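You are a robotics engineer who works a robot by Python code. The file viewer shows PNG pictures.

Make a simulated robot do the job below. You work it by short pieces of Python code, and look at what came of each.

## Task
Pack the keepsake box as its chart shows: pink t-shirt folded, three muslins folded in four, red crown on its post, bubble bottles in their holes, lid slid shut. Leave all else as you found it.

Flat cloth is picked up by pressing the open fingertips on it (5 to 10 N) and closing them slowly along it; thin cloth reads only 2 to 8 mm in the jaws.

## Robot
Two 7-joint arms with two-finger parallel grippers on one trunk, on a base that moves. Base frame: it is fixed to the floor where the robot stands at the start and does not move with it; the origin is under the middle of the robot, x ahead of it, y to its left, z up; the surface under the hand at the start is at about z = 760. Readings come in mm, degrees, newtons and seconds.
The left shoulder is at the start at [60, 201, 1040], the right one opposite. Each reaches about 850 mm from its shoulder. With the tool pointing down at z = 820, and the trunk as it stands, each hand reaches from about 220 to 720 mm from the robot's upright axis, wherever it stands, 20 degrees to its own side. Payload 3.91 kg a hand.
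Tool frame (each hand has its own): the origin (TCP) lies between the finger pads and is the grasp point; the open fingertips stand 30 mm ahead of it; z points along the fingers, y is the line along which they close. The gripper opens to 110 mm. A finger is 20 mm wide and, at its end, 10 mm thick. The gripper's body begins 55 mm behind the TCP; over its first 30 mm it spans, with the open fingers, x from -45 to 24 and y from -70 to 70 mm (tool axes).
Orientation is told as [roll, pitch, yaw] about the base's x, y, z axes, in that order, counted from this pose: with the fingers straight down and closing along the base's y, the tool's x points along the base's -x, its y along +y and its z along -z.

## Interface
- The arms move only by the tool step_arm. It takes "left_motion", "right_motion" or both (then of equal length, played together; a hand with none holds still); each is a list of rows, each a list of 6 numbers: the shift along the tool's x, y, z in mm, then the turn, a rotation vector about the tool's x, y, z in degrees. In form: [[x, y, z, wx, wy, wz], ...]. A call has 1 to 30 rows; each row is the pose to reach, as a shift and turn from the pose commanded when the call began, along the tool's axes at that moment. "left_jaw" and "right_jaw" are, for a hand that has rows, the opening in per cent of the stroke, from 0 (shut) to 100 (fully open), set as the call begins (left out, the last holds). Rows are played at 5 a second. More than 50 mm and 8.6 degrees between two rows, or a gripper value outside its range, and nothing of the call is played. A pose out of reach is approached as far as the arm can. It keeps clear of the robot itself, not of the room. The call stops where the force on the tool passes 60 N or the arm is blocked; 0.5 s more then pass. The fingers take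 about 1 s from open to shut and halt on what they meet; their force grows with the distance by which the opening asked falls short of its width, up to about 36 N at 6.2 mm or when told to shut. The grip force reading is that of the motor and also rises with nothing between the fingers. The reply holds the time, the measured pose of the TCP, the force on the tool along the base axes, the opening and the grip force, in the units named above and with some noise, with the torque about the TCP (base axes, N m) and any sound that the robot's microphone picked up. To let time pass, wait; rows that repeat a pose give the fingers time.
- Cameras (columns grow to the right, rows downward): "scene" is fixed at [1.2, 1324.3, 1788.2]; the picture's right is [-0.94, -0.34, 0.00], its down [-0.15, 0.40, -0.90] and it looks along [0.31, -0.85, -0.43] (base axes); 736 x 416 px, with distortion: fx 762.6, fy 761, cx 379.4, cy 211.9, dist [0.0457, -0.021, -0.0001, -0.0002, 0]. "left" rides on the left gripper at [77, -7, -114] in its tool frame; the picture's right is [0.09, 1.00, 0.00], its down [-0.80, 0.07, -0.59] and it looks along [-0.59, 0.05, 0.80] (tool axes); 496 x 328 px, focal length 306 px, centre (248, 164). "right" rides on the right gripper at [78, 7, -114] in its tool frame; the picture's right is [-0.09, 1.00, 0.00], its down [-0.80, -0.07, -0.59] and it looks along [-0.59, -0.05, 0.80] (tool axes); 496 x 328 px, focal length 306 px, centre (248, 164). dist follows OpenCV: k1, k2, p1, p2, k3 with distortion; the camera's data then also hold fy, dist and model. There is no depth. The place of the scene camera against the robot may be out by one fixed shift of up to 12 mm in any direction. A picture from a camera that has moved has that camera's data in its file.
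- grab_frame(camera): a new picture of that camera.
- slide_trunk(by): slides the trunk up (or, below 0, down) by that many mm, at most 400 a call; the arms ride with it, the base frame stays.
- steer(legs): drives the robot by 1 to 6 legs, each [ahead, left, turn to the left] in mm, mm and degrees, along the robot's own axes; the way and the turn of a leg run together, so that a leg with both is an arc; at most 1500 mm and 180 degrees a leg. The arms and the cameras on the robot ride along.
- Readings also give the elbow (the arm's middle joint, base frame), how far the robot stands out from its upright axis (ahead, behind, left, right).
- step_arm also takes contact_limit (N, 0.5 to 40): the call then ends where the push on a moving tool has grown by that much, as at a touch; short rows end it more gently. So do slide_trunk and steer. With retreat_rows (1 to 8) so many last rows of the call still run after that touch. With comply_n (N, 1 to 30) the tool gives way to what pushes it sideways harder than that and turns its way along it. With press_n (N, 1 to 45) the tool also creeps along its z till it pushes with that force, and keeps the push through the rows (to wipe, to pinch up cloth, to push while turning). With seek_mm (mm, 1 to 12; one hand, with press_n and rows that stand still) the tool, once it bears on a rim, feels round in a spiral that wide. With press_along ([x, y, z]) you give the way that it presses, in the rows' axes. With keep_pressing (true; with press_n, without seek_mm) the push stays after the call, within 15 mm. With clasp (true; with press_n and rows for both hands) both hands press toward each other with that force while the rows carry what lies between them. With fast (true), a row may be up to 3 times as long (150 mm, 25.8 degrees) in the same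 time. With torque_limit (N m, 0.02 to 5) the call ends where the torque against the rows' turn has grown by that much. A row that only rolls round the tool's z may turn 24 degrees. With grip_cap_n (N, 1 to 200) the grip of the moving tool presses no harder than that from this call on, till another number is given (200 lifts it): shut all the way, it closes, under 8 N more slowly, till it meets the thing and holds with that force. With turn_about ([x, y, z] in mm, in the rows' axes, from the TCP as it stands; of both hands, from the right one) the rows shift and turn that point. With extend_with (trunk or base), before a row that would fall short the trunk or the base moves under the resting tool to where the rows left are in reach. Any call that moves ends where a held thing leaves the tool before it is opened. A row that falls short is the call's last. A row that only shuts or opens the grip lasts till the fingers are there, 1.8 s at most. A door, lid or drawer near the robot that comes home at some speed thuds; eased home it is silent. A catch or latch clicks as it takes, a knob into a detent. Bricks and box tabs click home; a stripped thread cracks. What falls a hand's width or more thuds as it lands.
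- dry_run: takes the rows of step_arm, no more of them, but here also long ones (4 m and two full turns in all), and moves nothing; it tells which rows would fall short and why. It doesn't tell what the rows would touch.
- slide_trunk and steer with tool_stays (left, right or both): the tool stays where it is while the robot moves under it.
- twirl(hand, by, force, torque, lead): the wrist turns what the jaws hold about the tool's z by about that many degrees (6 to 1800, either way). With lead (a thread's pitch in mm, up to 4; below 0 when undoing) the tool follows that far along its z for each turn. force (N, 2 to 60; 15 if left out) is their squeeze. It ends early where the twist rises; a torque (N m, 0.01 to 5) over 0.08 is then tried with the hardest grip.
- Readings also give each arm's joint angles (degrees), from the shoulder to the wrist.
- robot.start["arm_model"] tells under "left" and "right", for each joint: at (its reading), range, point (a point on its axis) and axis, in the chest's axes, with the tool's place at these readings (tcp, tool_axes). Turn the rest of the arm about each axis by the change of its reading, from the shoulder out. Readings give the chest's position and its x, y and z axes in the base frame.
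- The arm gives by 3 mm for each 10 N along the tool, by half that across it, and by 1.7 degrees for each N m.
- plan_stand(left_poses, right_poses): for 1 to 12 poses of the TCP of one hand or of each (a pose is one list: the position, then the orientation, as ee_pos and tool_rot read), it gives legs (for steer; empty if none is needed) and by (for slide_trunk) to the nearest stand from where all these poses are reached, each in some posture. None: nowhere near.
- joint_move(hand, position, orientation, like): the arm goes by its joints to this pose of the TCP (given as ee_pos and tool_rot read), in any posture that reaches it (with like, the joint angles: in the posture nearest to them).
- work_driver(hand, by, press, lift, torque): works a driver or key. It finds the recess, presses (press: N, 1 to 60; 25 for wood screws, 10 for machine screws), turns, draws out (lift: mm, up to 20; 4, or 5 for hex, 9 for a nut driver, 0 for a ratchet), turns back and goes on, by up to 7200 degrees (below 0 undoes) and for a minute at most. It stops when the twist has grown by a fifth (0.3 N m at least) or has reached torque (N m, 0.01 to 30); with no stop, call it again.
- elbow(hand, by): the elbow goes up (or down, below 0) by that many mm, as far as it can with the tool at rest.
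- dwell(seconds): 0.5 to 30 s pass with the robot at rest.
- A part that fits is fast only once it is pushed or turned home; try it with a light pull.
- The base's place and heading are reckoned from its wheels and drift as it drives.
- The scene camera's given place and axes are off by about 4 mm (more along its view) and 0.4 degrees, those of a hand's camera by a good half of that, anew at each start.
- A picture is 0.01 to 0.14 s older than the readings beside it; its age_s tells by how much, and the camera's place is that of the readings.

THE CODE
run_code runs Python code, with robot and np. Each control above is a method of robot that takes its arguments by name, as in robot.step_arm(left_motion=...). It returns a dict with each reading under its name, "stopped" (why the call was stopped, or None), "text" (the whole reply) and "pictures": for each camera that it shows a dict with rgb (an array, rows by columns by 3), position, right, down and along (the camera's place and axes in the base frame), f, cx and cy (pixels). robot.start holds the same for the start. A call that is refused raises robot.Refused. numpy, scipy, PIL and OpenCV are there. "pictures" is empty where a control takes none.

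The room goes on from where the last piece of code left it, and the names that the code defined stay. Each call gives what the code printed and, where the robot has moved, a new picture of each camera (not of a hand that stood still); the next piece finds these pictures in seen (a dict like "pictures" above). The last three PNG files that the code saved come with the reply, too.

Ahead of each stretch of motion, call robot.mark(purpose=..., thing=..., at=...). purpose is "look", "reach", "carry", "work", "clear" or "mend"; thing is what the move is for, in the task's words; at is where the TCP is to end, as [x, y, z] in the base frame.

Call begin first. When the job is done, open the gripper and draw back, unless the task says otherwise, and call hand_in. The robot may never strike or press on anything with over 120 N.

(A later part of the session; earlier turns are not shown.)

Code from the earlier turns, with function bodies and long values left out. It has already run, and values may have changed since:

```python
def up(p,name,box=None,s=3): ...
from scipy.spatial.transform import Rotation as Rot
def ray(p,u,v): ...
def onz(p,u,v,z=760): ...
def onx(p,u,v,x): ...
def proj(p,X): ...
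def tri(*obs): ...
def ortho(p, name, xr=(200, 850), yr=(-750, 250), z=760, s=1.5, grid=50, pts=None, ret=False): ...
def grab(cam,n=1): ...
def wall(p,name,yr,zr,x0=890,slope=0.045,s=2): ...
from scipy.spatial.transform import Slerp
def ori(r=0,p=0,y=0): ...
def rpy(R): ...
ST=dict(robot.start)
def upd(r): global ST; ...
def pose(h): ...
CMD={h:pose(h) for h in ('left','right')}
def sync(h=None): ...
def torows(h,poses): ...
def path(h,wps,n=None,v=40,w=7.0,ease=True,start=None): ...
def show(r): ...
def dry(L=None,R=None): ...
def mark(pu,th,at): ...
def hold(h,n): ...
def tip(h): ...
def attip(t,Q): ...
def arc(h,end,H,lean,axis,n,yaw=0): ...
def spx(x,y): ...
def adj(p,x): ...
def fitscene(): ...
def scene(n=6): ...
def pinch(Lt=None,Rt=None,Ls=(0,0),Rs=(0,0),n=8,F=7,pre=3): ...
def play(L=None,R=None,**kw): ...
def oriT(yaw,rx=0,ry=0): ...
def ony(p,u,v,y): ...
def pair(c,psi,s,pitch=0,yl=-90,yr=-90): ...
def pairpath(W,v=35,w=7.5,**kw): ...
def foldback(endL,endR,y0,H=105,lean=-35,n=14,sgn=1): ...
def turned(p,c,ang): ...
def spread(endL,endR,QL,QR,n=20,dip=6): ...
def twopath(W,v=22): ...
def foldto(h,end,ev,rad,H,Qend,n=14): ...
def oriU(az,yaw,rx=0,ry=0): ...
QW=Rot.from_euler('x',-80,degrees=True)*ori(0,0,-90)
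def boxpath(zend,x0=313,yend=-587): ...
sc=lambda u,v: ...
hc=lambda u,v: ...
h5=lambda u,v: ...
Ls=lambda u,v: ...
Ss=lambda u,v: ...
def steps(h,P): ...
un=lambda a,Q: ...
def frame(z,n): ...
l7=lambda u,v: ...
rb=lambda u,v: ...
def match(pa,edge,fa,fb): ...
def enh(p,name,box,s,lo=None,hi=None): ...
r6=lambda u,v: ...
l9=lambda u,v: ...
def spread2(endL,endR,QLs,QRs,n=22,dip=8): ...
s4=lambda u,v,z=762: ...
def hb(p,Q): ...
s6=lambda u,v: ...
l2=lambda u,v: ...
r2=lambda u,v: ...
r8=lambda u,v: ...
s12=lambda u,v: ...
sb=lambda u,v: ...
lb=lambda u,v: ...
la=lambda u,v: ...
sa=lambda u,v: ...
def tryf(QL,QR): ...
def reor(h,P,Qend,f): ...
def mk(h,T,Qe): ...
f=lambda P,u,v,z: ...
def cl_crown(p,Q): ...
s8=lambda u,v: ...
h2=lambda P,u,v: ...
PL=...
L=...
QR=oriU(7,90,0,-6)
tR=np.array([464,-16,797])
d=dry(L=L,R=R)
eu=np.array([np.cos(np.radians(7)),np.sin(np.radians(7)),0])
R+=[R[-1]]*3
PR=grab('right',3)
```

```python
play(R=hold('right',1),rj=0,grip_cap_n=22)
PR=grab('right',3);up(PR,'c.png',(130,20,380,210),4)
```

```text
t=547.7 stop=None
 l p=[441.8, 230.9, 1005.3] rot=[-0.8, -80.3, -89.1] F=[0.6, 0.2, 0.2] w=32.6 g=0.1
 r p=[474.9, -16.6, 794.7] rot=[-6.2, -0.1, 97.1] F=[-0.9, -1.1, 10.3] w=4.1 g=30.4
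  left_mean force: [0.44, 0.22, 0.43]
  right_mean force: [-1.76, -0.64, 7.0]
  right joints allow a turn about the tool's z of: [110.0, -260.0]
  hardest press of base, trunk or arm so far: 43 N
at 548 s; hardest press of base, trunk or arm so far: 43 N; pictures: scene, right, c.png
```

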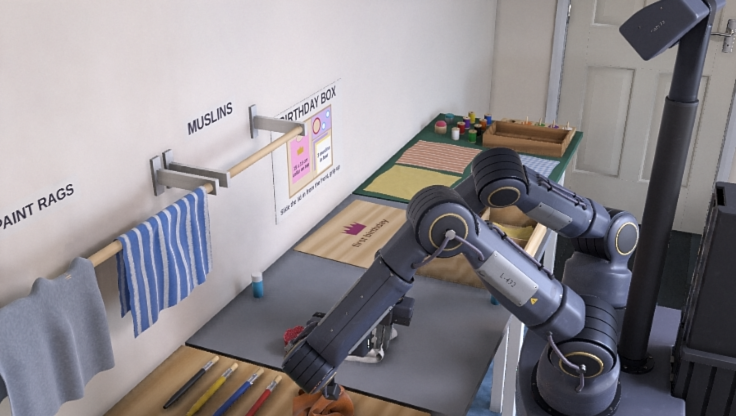

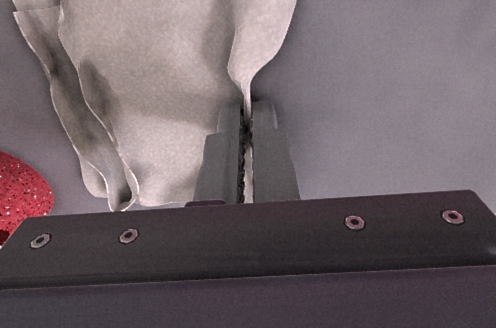

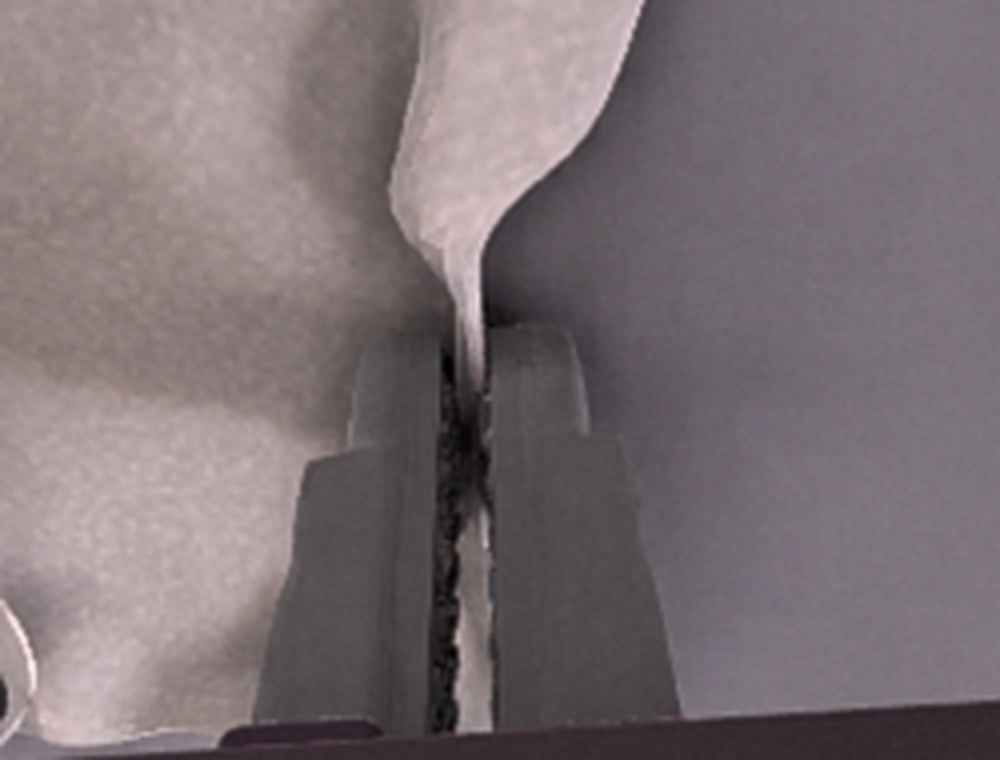

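```python
R=path('right',[attip((482,-15,820),oriU(6,90,0,-3)),attip((480,-25,890),oriT(88)),attip((440,-130,965),oriT(75))],v=25)
d=dry(R=R)
if 'every row' in d['text']:
    mark('carry','white muslin',(440,-130,995))
    play(R=R)
    mark('clear','left elbow',tuple(pose('left')[0]))
    r=robot.elbow(hand='left',by=-220);upd(r);print(ST['left_elbow'],ST['left_joint angles'])
    PL=grab('left',3);up(PL,'b.png',(100,0,400,220),3);S=scene(4);up(S,'c.png',(350,190,560,350),5)
```

```text
every row is in reach
t=550.4 stop=None
 l p=[442.1, 230.9, 1005.2] rot=[-0.9, -80.3, -89.0] F=[-0.1, -0.3, 0.7] w=32.6 g=0.1
 r p=[439.6, -131.0, 992.2] rot=[0.3, -0.5, 75.0] F=[-0.3, 0.3, -0.8] w=3.1 g=20.4
  right joints allow a turn about the tool's z of: [110.0, -270.0]
  hardest press of base, trunk or arm so far: 43 N
[176.0, 500.0, 1149.0] [64.5, 52.9, 57.7, 90.3, -164.1, -73.8, 70.7]
at 553 s; hardest press of base, trunk or arm so far: 43 N; pictures: scene, right, b.png, c.png
```

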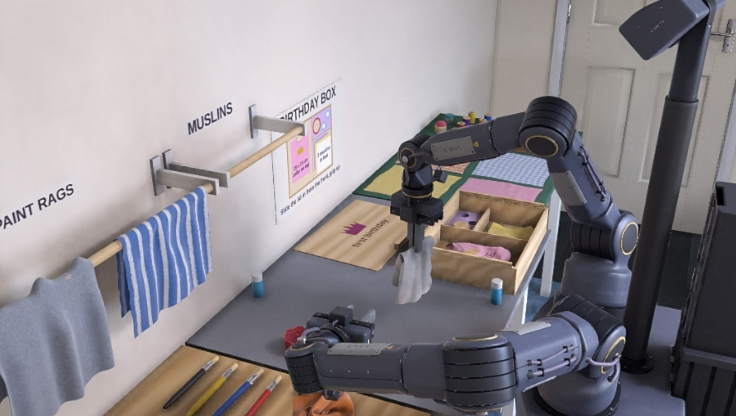

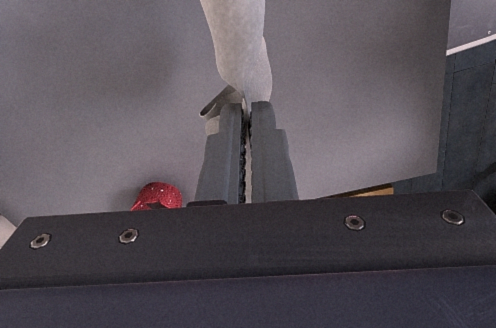

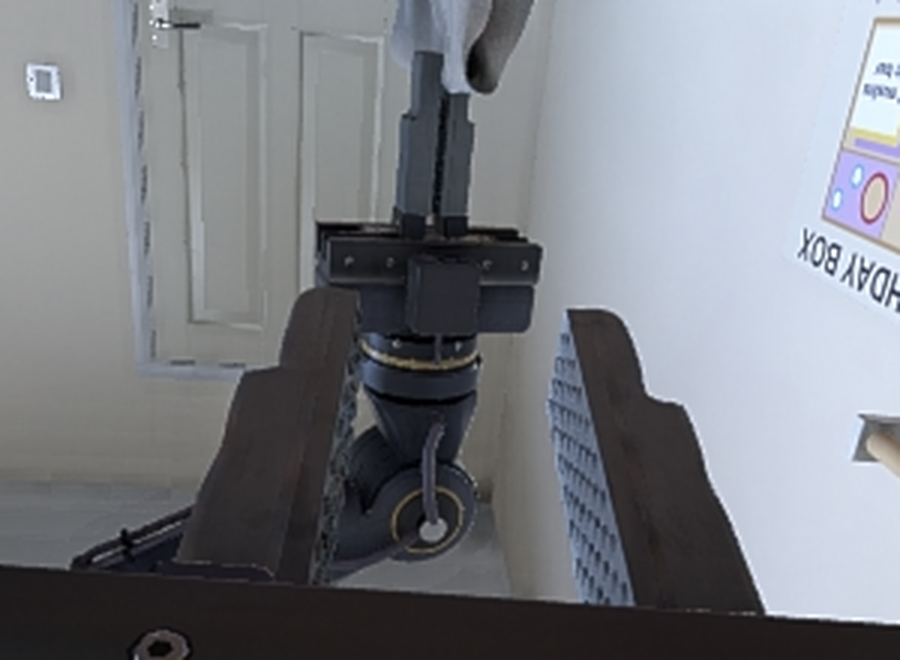

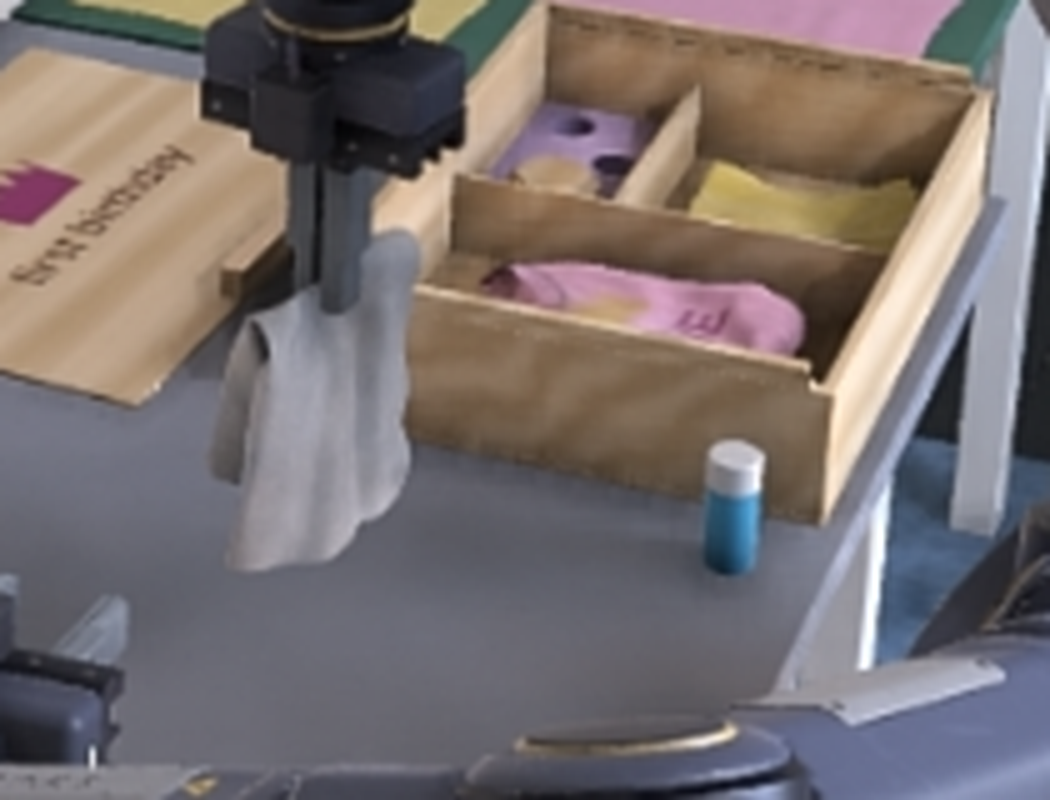

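```python
S=scene(12);enh(S,'c.png',(385,235,445,310),14,60,200)
PR=grab('right',6);up(PR,'a.png',(170,0,310,150),7)
PL=grab('left',6);up(PL,'b.png',(200,0,310,60),9)
```

```text
at 553 s; hardest press of base, trunk or arm so far: 43 N; pictures: c.png, a.png, b.png
```

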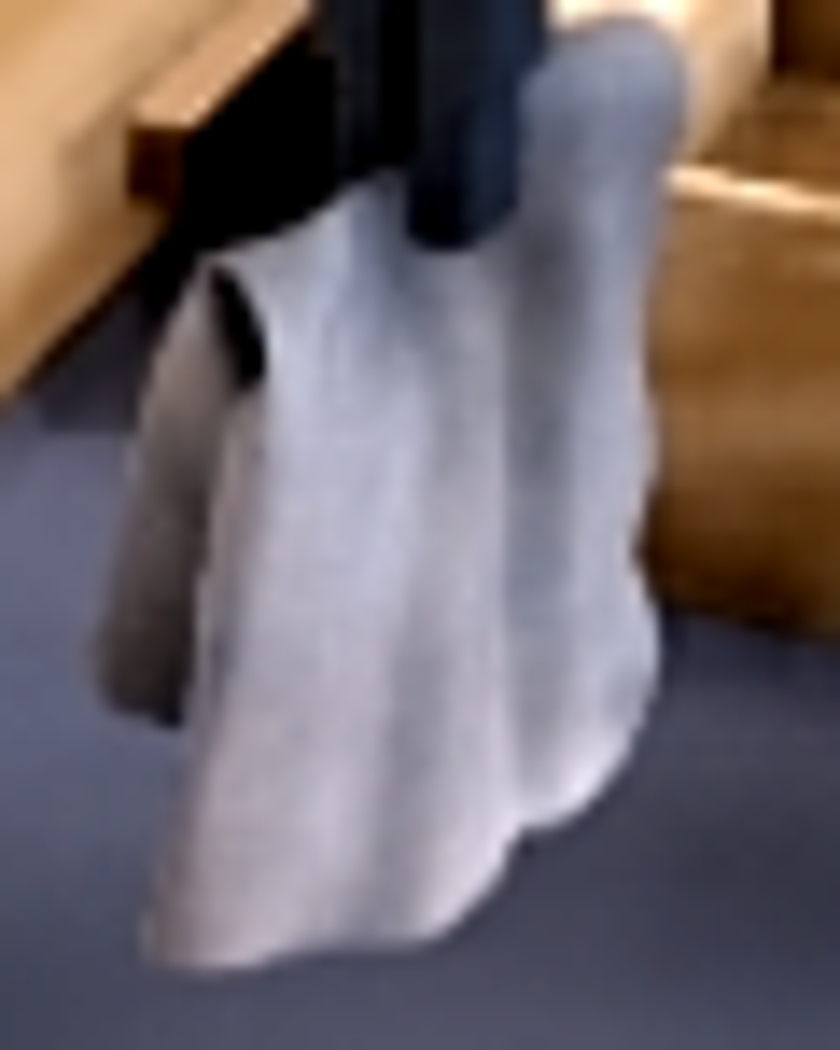

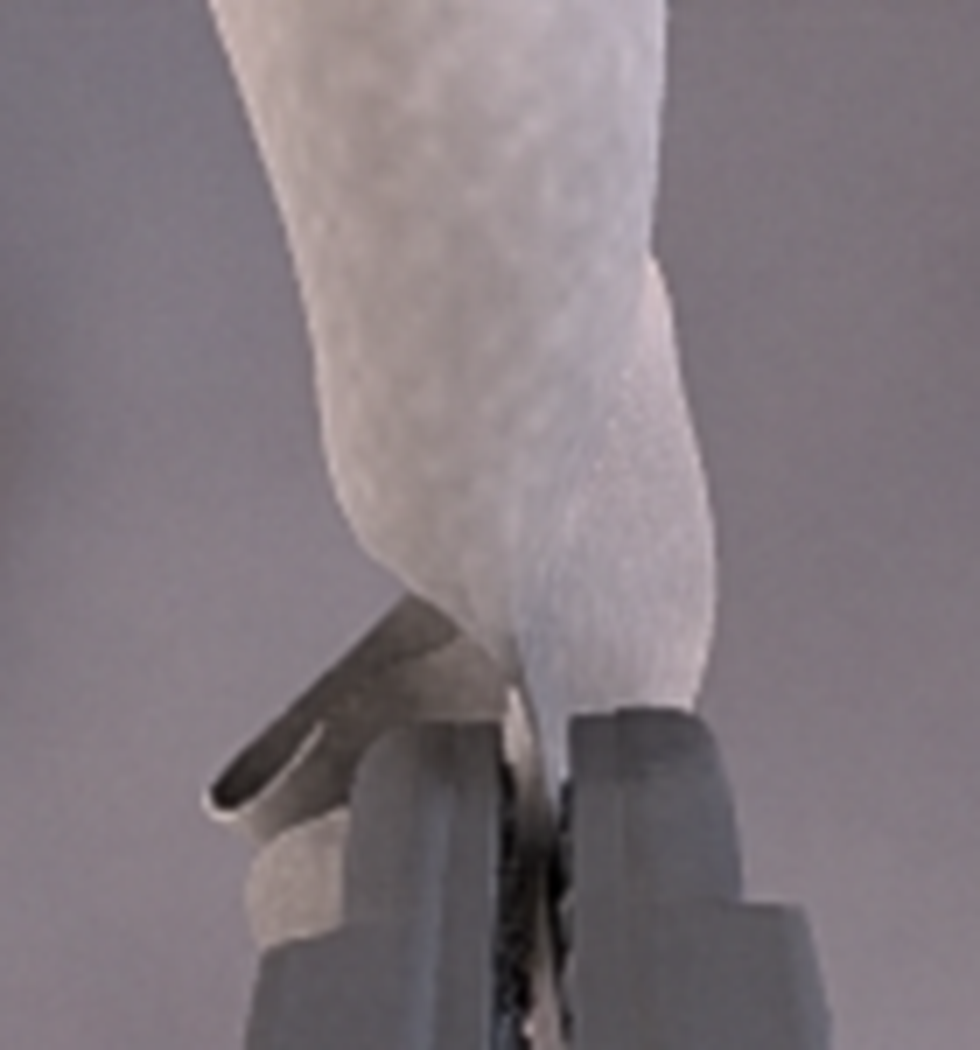

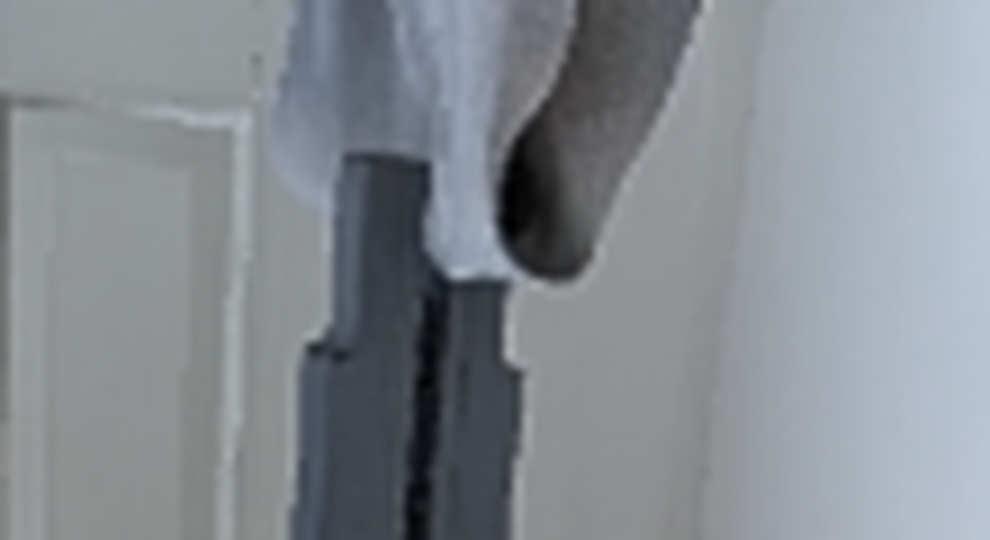

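```python
s14=lambda u,v:(S,385+u/14-.46,235+v/14-.46); r7=lambda u,v:(PR,170+u/7-.43,v/7-.43)
print('far flap corner',tri(s14(100,690),r7(207,800)),tri(s14(180,725),r7(322,722)))
print('near flap corner',tri(s14(150,960),r7(255,900)))
print('top corner',tri(s14(215,258),(PL,200+555/9,280/9)), 'tip',tip('right'))
for y in (-110,-90,-70): print(y,ony(*s14(150,960),y),ony(*s14(100,690),y))
print(onx(*s14(540,830),432))
```

```text
far flap corner (array([ 488.1, -106.9,  874.9]), [2.7, 2.7]) (array([ 473.8, -108.9,  869.3]), [1.6, 1.6])
near flap corner (array([483.8, -81.4, 845.7]), [16.6, 16.6])
top corner (array([461.2, -88.3, 970. ]), [0.6, 0.6]) tip [ 439.6 -131.   962.2]
-110 [ 477.4 -110.   821.5] [ 486.6 -110.   872.2]
-90 [470.8 -90.  834.9] [479.9 -90.  884.9]
-70 [464.2 -70.  848.3] [473.2 -70.  897.5]
[ 432.  -186.5  811.8]
at 553 s; hardest press of base, trunk or arm so far: 43 N; pictures: none, as the robot has not moved
```

```python
A,B=boxpath(803,yend=-585)
d=dry(R=A);print(len(A),len(B))
if 'every row' in d['text']:
    mark('carry','white muslin',tuple(B[-1][0].round()))
    play(R=A,quiet=True)
    RB1=grab('right',4);S1=scene(4)
    d=dry(R=B)
    if 'every row' in d['text']:
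        play(R=B)
        RB2=grab('right',4);S=scene(6)
        up(RB1,'a.png',s=2);up(RB2,'c.png',s=2);up(S,'b.png',(430,170,570,290),7)
```

```text
every row is in reach
17 16
every row is in reach
t=561.5 stop=None
 l p=[441.7, 230.0, 1004.8] rot=[-0.8, -80.2, -89.0] F=[-0.2, 0.6, 0.4] w=32.6 g=0.0
 r p=[315.7, -577.2, 833.9] rot=[-11.4, -0.6, -2.7] F=[-0.4, -0.1, -1.0] w=3.1 g=20.8
  right joints allow a turn about the tool's z of: [90.0, -290.0]
  hardest press of base, trunk or arm so far: 43 N
at 562 s; hardest press of base, trunk or arm so far: 43 N; pictures: scene, right, a.png, c.png, b.png
```

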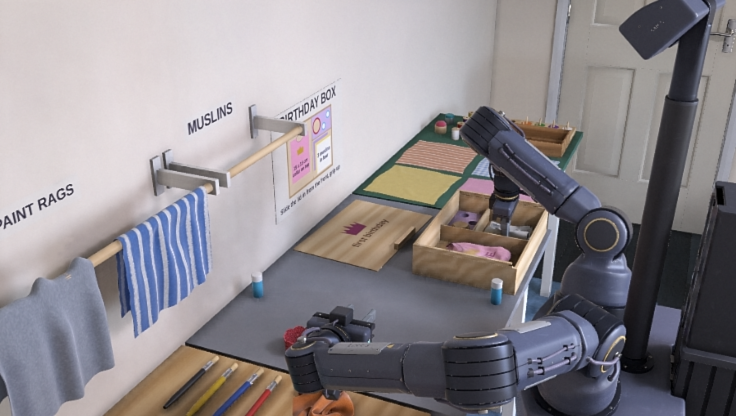

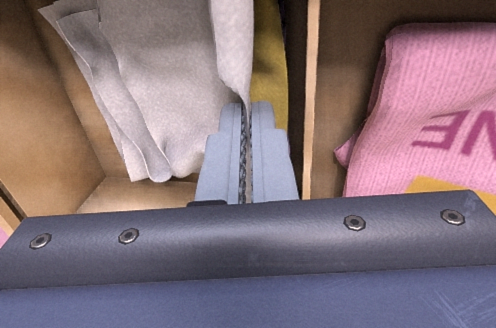

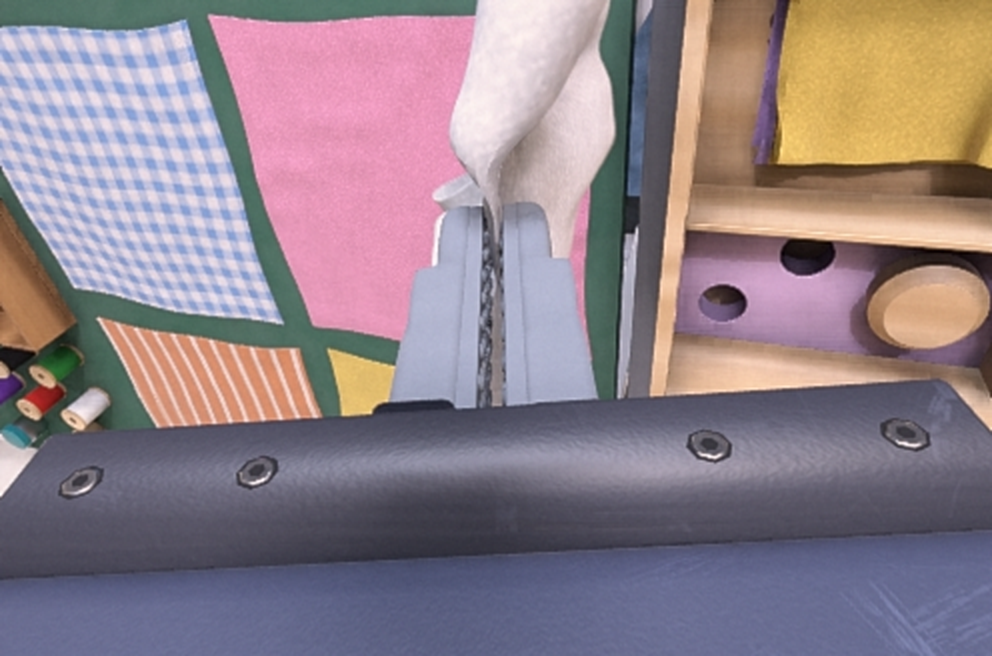

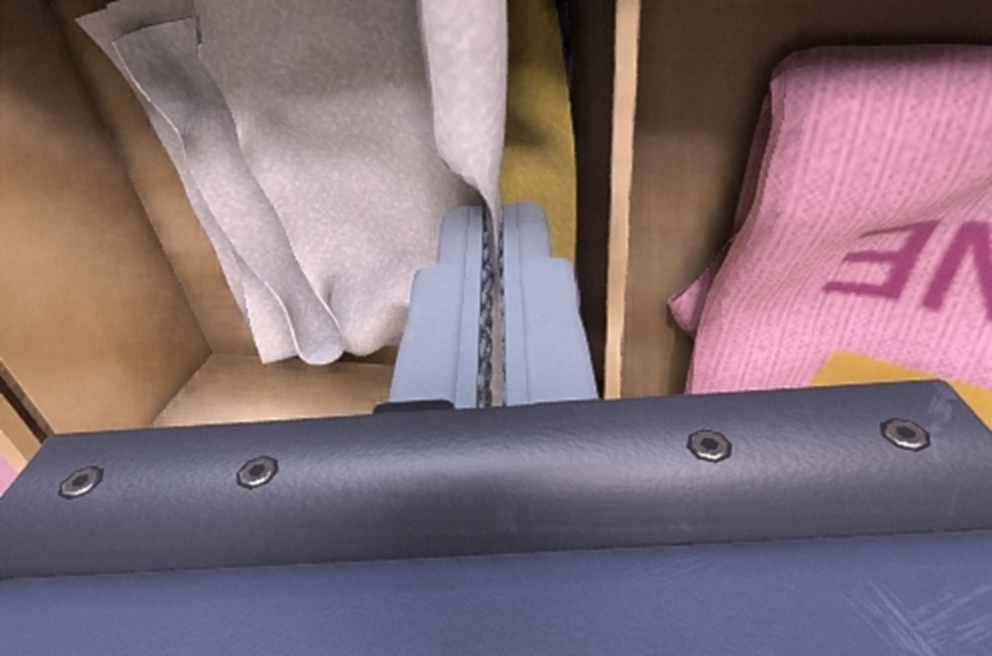

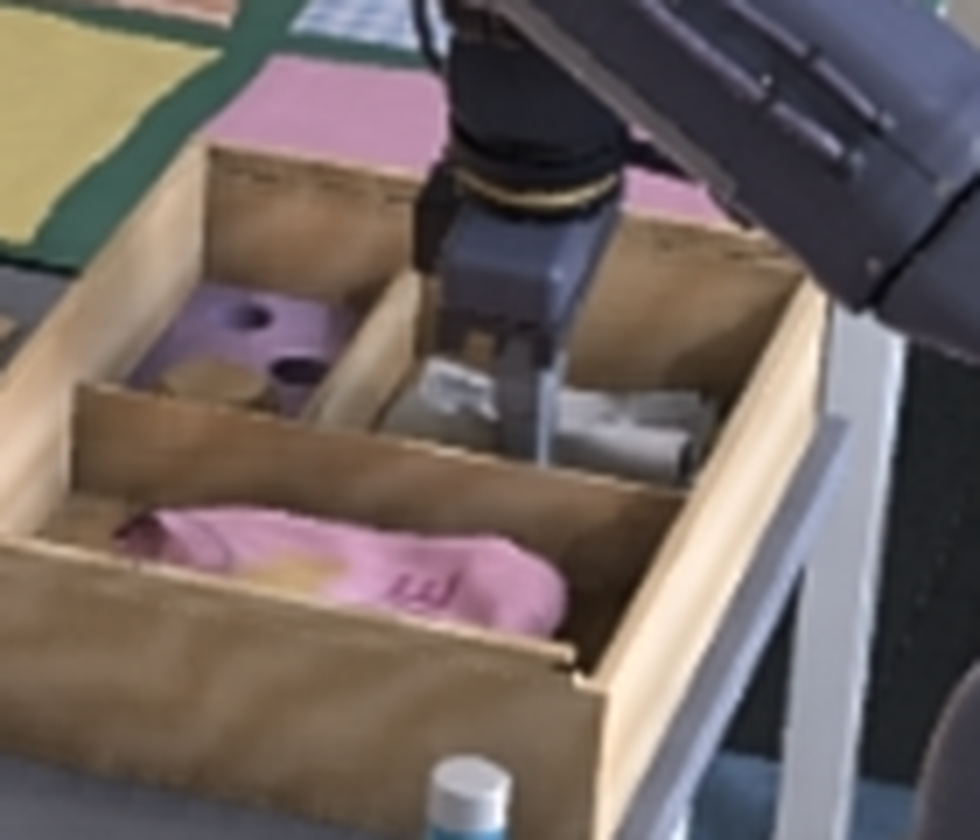

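```python
for z in (790,): ortho(RB2,'a.png',(230,410),(-740,-550),z,5,10)
print(RB2['position'])
for nm,u,v,z in (('bottom near',76,20,786),('3rd near',115,42,793),('top near',197,20,795),('top mid',240,130,797),('3rd mid',180,135,793),('bottom far',262,362,786),('top far',340,355,803),('3rd far',300,355,803)):
    print(nm,onz(*h2(RB2,u,v),z).round())
```

```text
[ 237.6 -545.7  943.5]
bottom near [ 253. -698.  786.]
3rd near [ 259. -682.  793.]
top near [ 256. -654.  795.]
top mid [ 283. -653.  797.]
3rd mid [ 284. -675.  793.]
bottom far [ 375. -690.  786.]
top far [ 357. -644.  803.]
3rd far [ 357. -659.  803.]
at 562 s; hardest press of base, trunk or arm so far: 43 N; pictures: a.png
```

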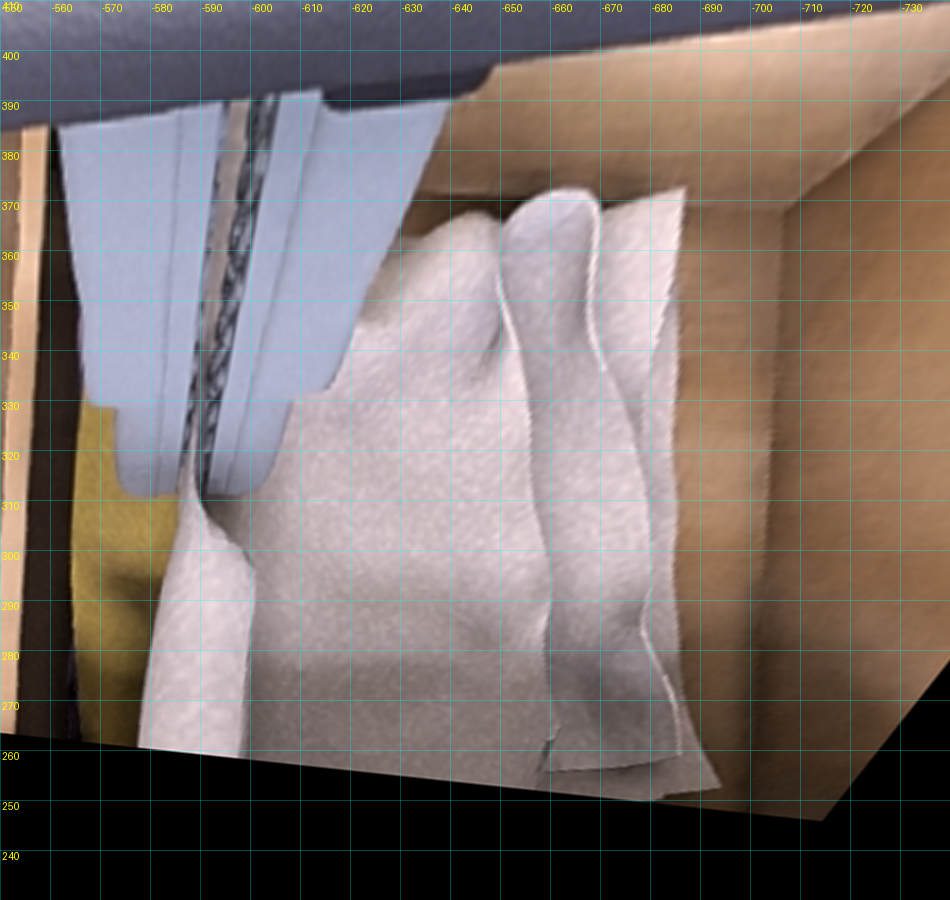

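```python
Y=-2.6;X=lambda y:315+0.045*(y+640)
R=path('right',[attip((X(-598),-598,835),oriT(Y,-16)),attip((X(-618),-618,848),oriT(Y,-20)),attip((X(-630),-630,838),oriT(Y,-22))],n=8)
d=dry(R=R)
if 'every row' in d['text']:
    mark('mend','white muslin',tuple(R[-1][0].round()))
    play(R=R)
    RB3=grab('right',4);S=scene(6)
    up(RB3,'c.png',s=2);up(S,'b.png',(430,170,570,290),7);ortho(RB3,'a.png',(230,410),(-740,-550),786,5,10)
```

```text
every row is in reach
t=563.6 stop=None
 l p=[441.8, 229.9, 1004.8] rot=[-0.8, -80.2, -89.0] F=[0.1, 0.5, 0.4] w=32.6 g=0.1
 r p=[315.5, -619.4, 865.1] rot=[-21.6, -1.0, -2.6] F=[-0.2, 0.3, -0.9] w=3.1 g=20.4
  right joints allow a turn about the tool's z of: [90.0, -290.0]
  hardest press of base, trunk or arm so far: 43 N
at 564 s; hardest press of base, trunk or arm so far: 43 N; pictures: scene, right, c.png, b.png, a.png
```

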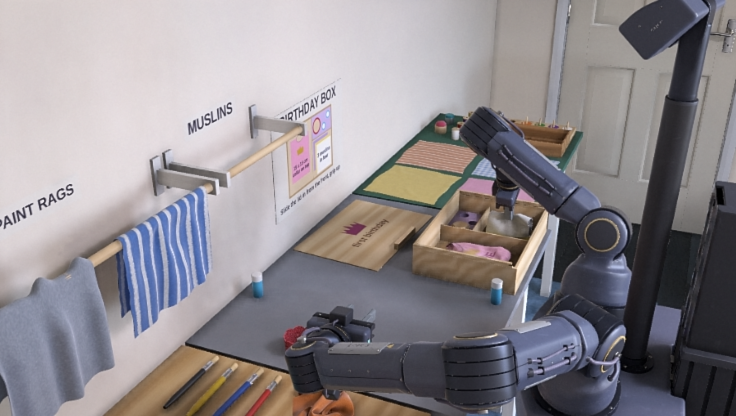

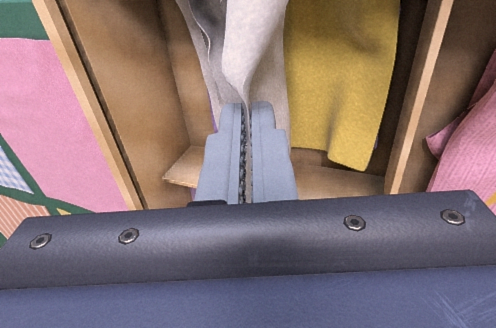

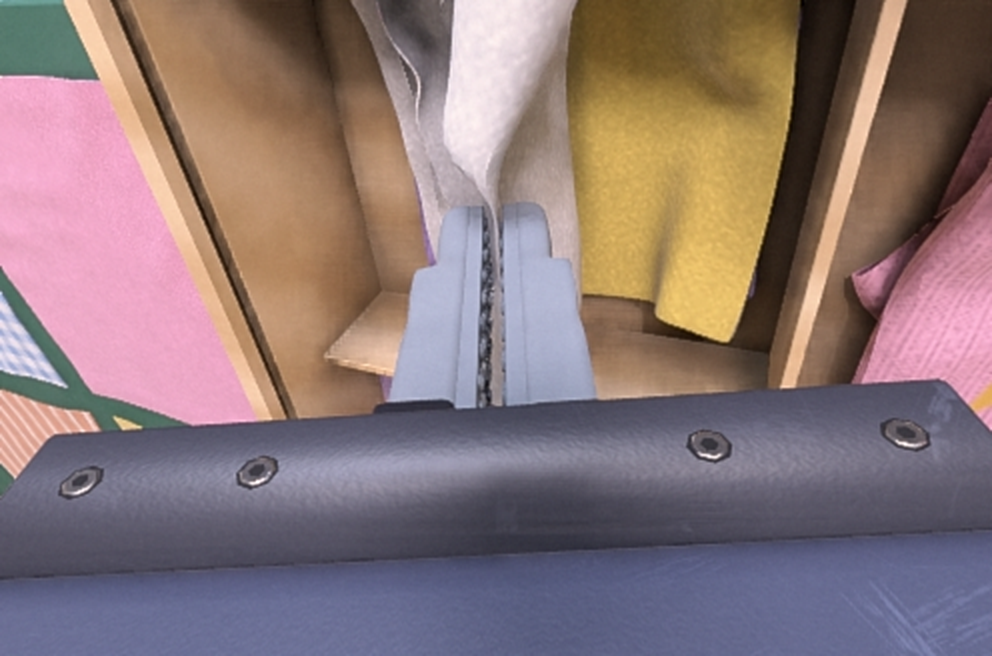

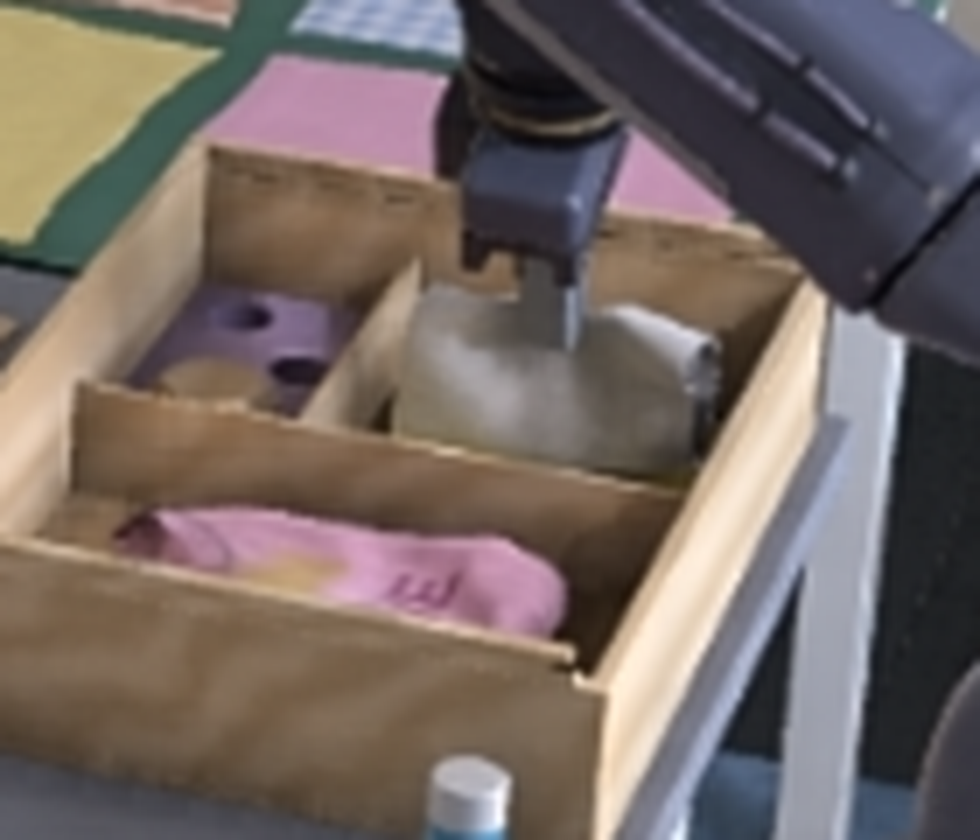

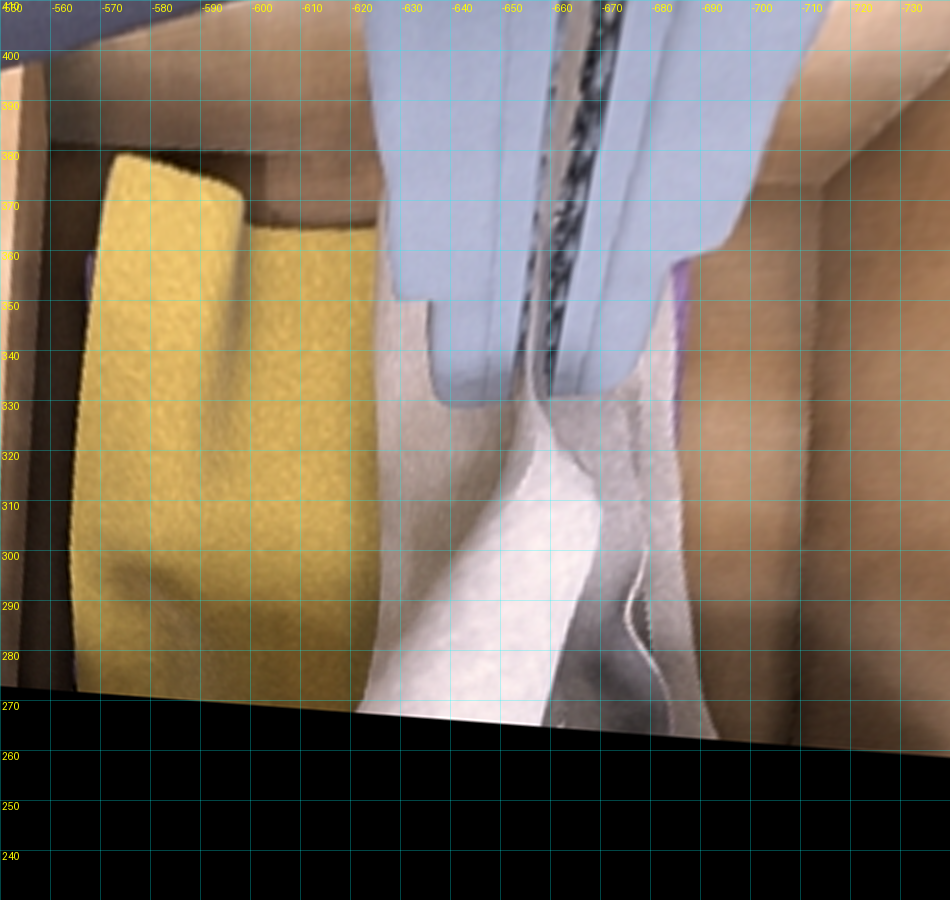

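```python
R=path('right',[attip((X(-648),-648,860),oriT(Y,-25)),attip((X(-668),-668,866),oriT(Y,-27))],n=5)
R+=path('right',[attip((X(-664),-664,852),oriT(Y,-27)),attip((X(-642),-642,836),oriT(Y,-24)),attip((X(-620),-620,816),oriT(Y,-20)),attip((X(-605),-605,803),oriT(Y,-14))],n=9,start=R[-1])
d=dry(R=R)
if 'every row' in d['text']:
    mark('mend','white muslin',tuple(R[-1][0].round()))
    play(R=R)
    RB4=grab('right',4);S=scene(6)
    up(RB4,'c.png',s=2);up(S,'b.png',(430,170,570,290),7);ortho(RB4,'a.png',(230,410),(-740,-550),790,5,10)
```

```text
every row is in reach
t=566.7 stop=None
 l p=[441.9, 229.9, 1004.7] rot=[-0.9, -80.2, -89.0] F=[0.3, 0.6, 0.8] w=32.6 g=0.0
 r p=[316.6, -598.4, 832.3] rot=[-13.7, -0.7, -2.7] F=[-0.2, 0.1, -0.6] w=3.1 g=20.5
  right joints allow a turn about the tool's z of: [90.0, -290.0]
  hardest press of base, trunk or arm so far: 43 N
at 567 s; hardest press of base, trunk or arm so far: 43 N; pictures: scene, right, c.png, b.png, a.png
```

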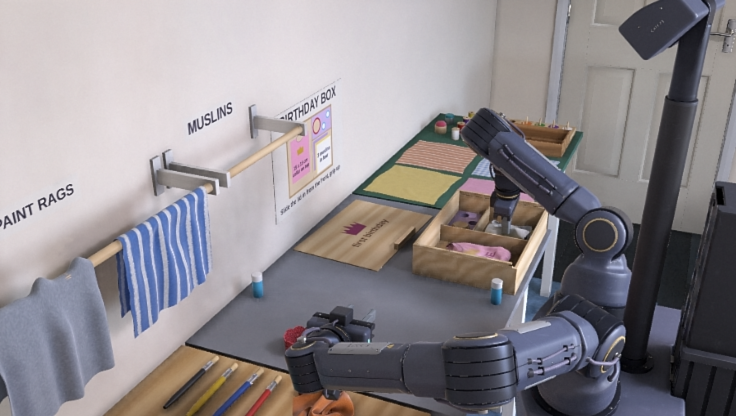

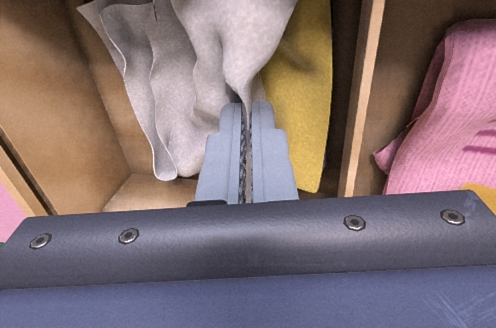

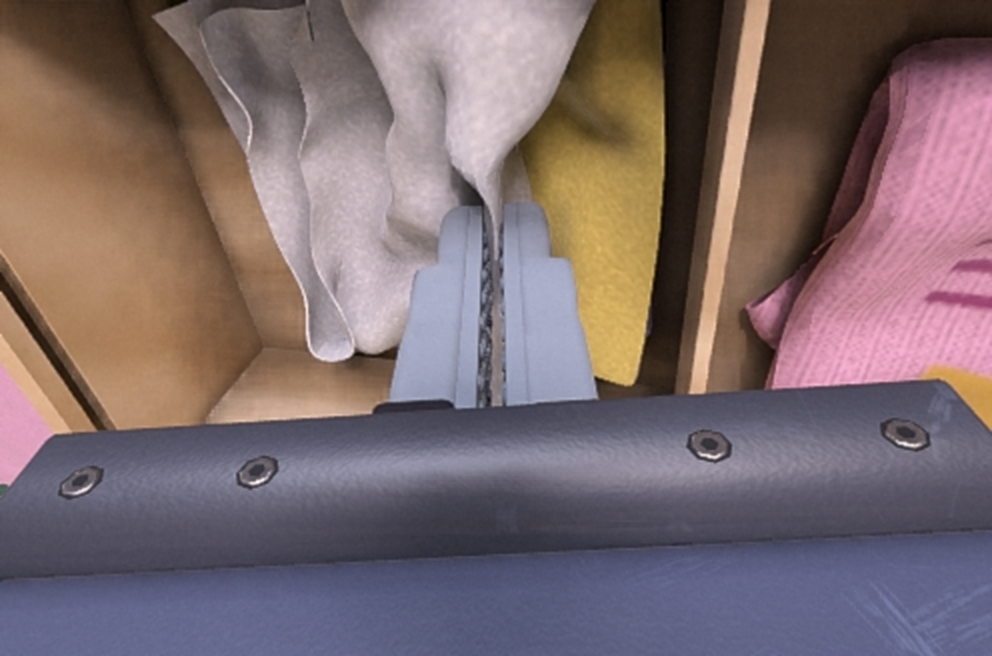

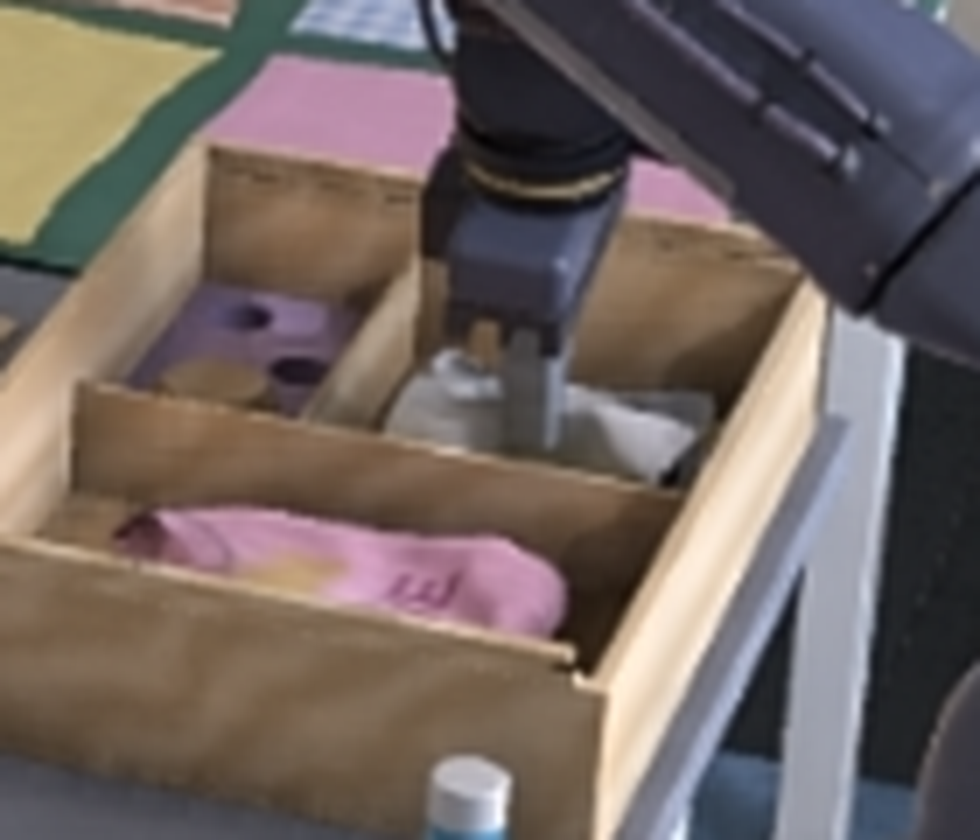

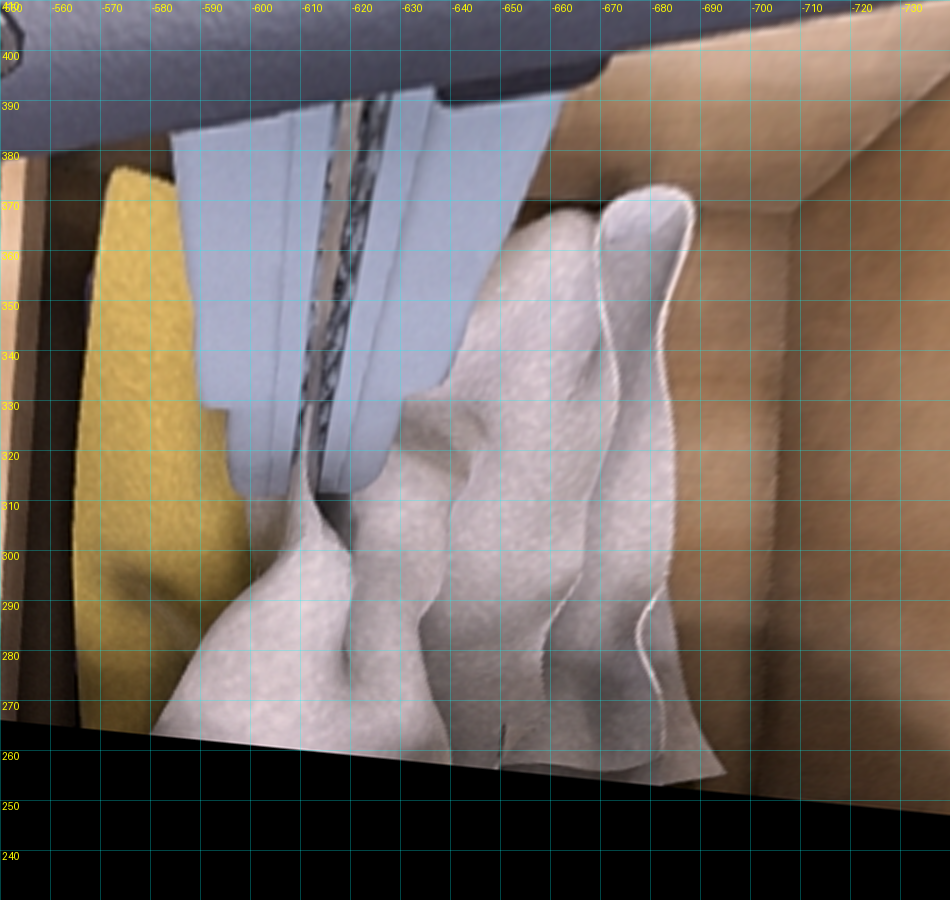

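```python
R=path('right',[attip((X(-596),-596,801),oriT(Y,-13))],n=2)
R+=path('right',[attip((X(-586),-586,803),oriT(Y,-12)),attip((X(-584),-584,822),oriT(Y,-10)),attip((X(-600),-600,858),oriT(Y,-6))],n=8,start=R[-1])
d=dry(R=R)
if 'every row' in d['text']:
    mark('clear','white muslin',tuple(R[-1][0].round()))
    play(R=R,rj=13)
    RB5=grab('right',4);S=scene(6)
    up(RB5,'c.png',s=2);up(S,'b.png',(430,170,570,290),7);ortho(RB5,'a.png',(230,410),(-740,-550),790,5,10)
```

```text
every row is in reach
t=569.1 stop=None
 l p=[441.8, 229.8, 1004.8] rot=[-0.8, -80.2, -89.0] F=[0.2, 0.8, 0.8] w=32.6 g=0.0
 r p=[317.7, -597.8, 887.7] rot=[-6.0, 0.0, -2.9] F=[-0.4, 0.2, -1.0] w=13.9 g=0.2
  right joints allow a turn about the tool's z of: [90.0, -280.0]
  hardest press of base, trunk or arm so far: 43 N
at 569 s; hardest press of base, trunk or arm so far: 43 N; pictures: scene, right, c.png, b.png, a.png
```

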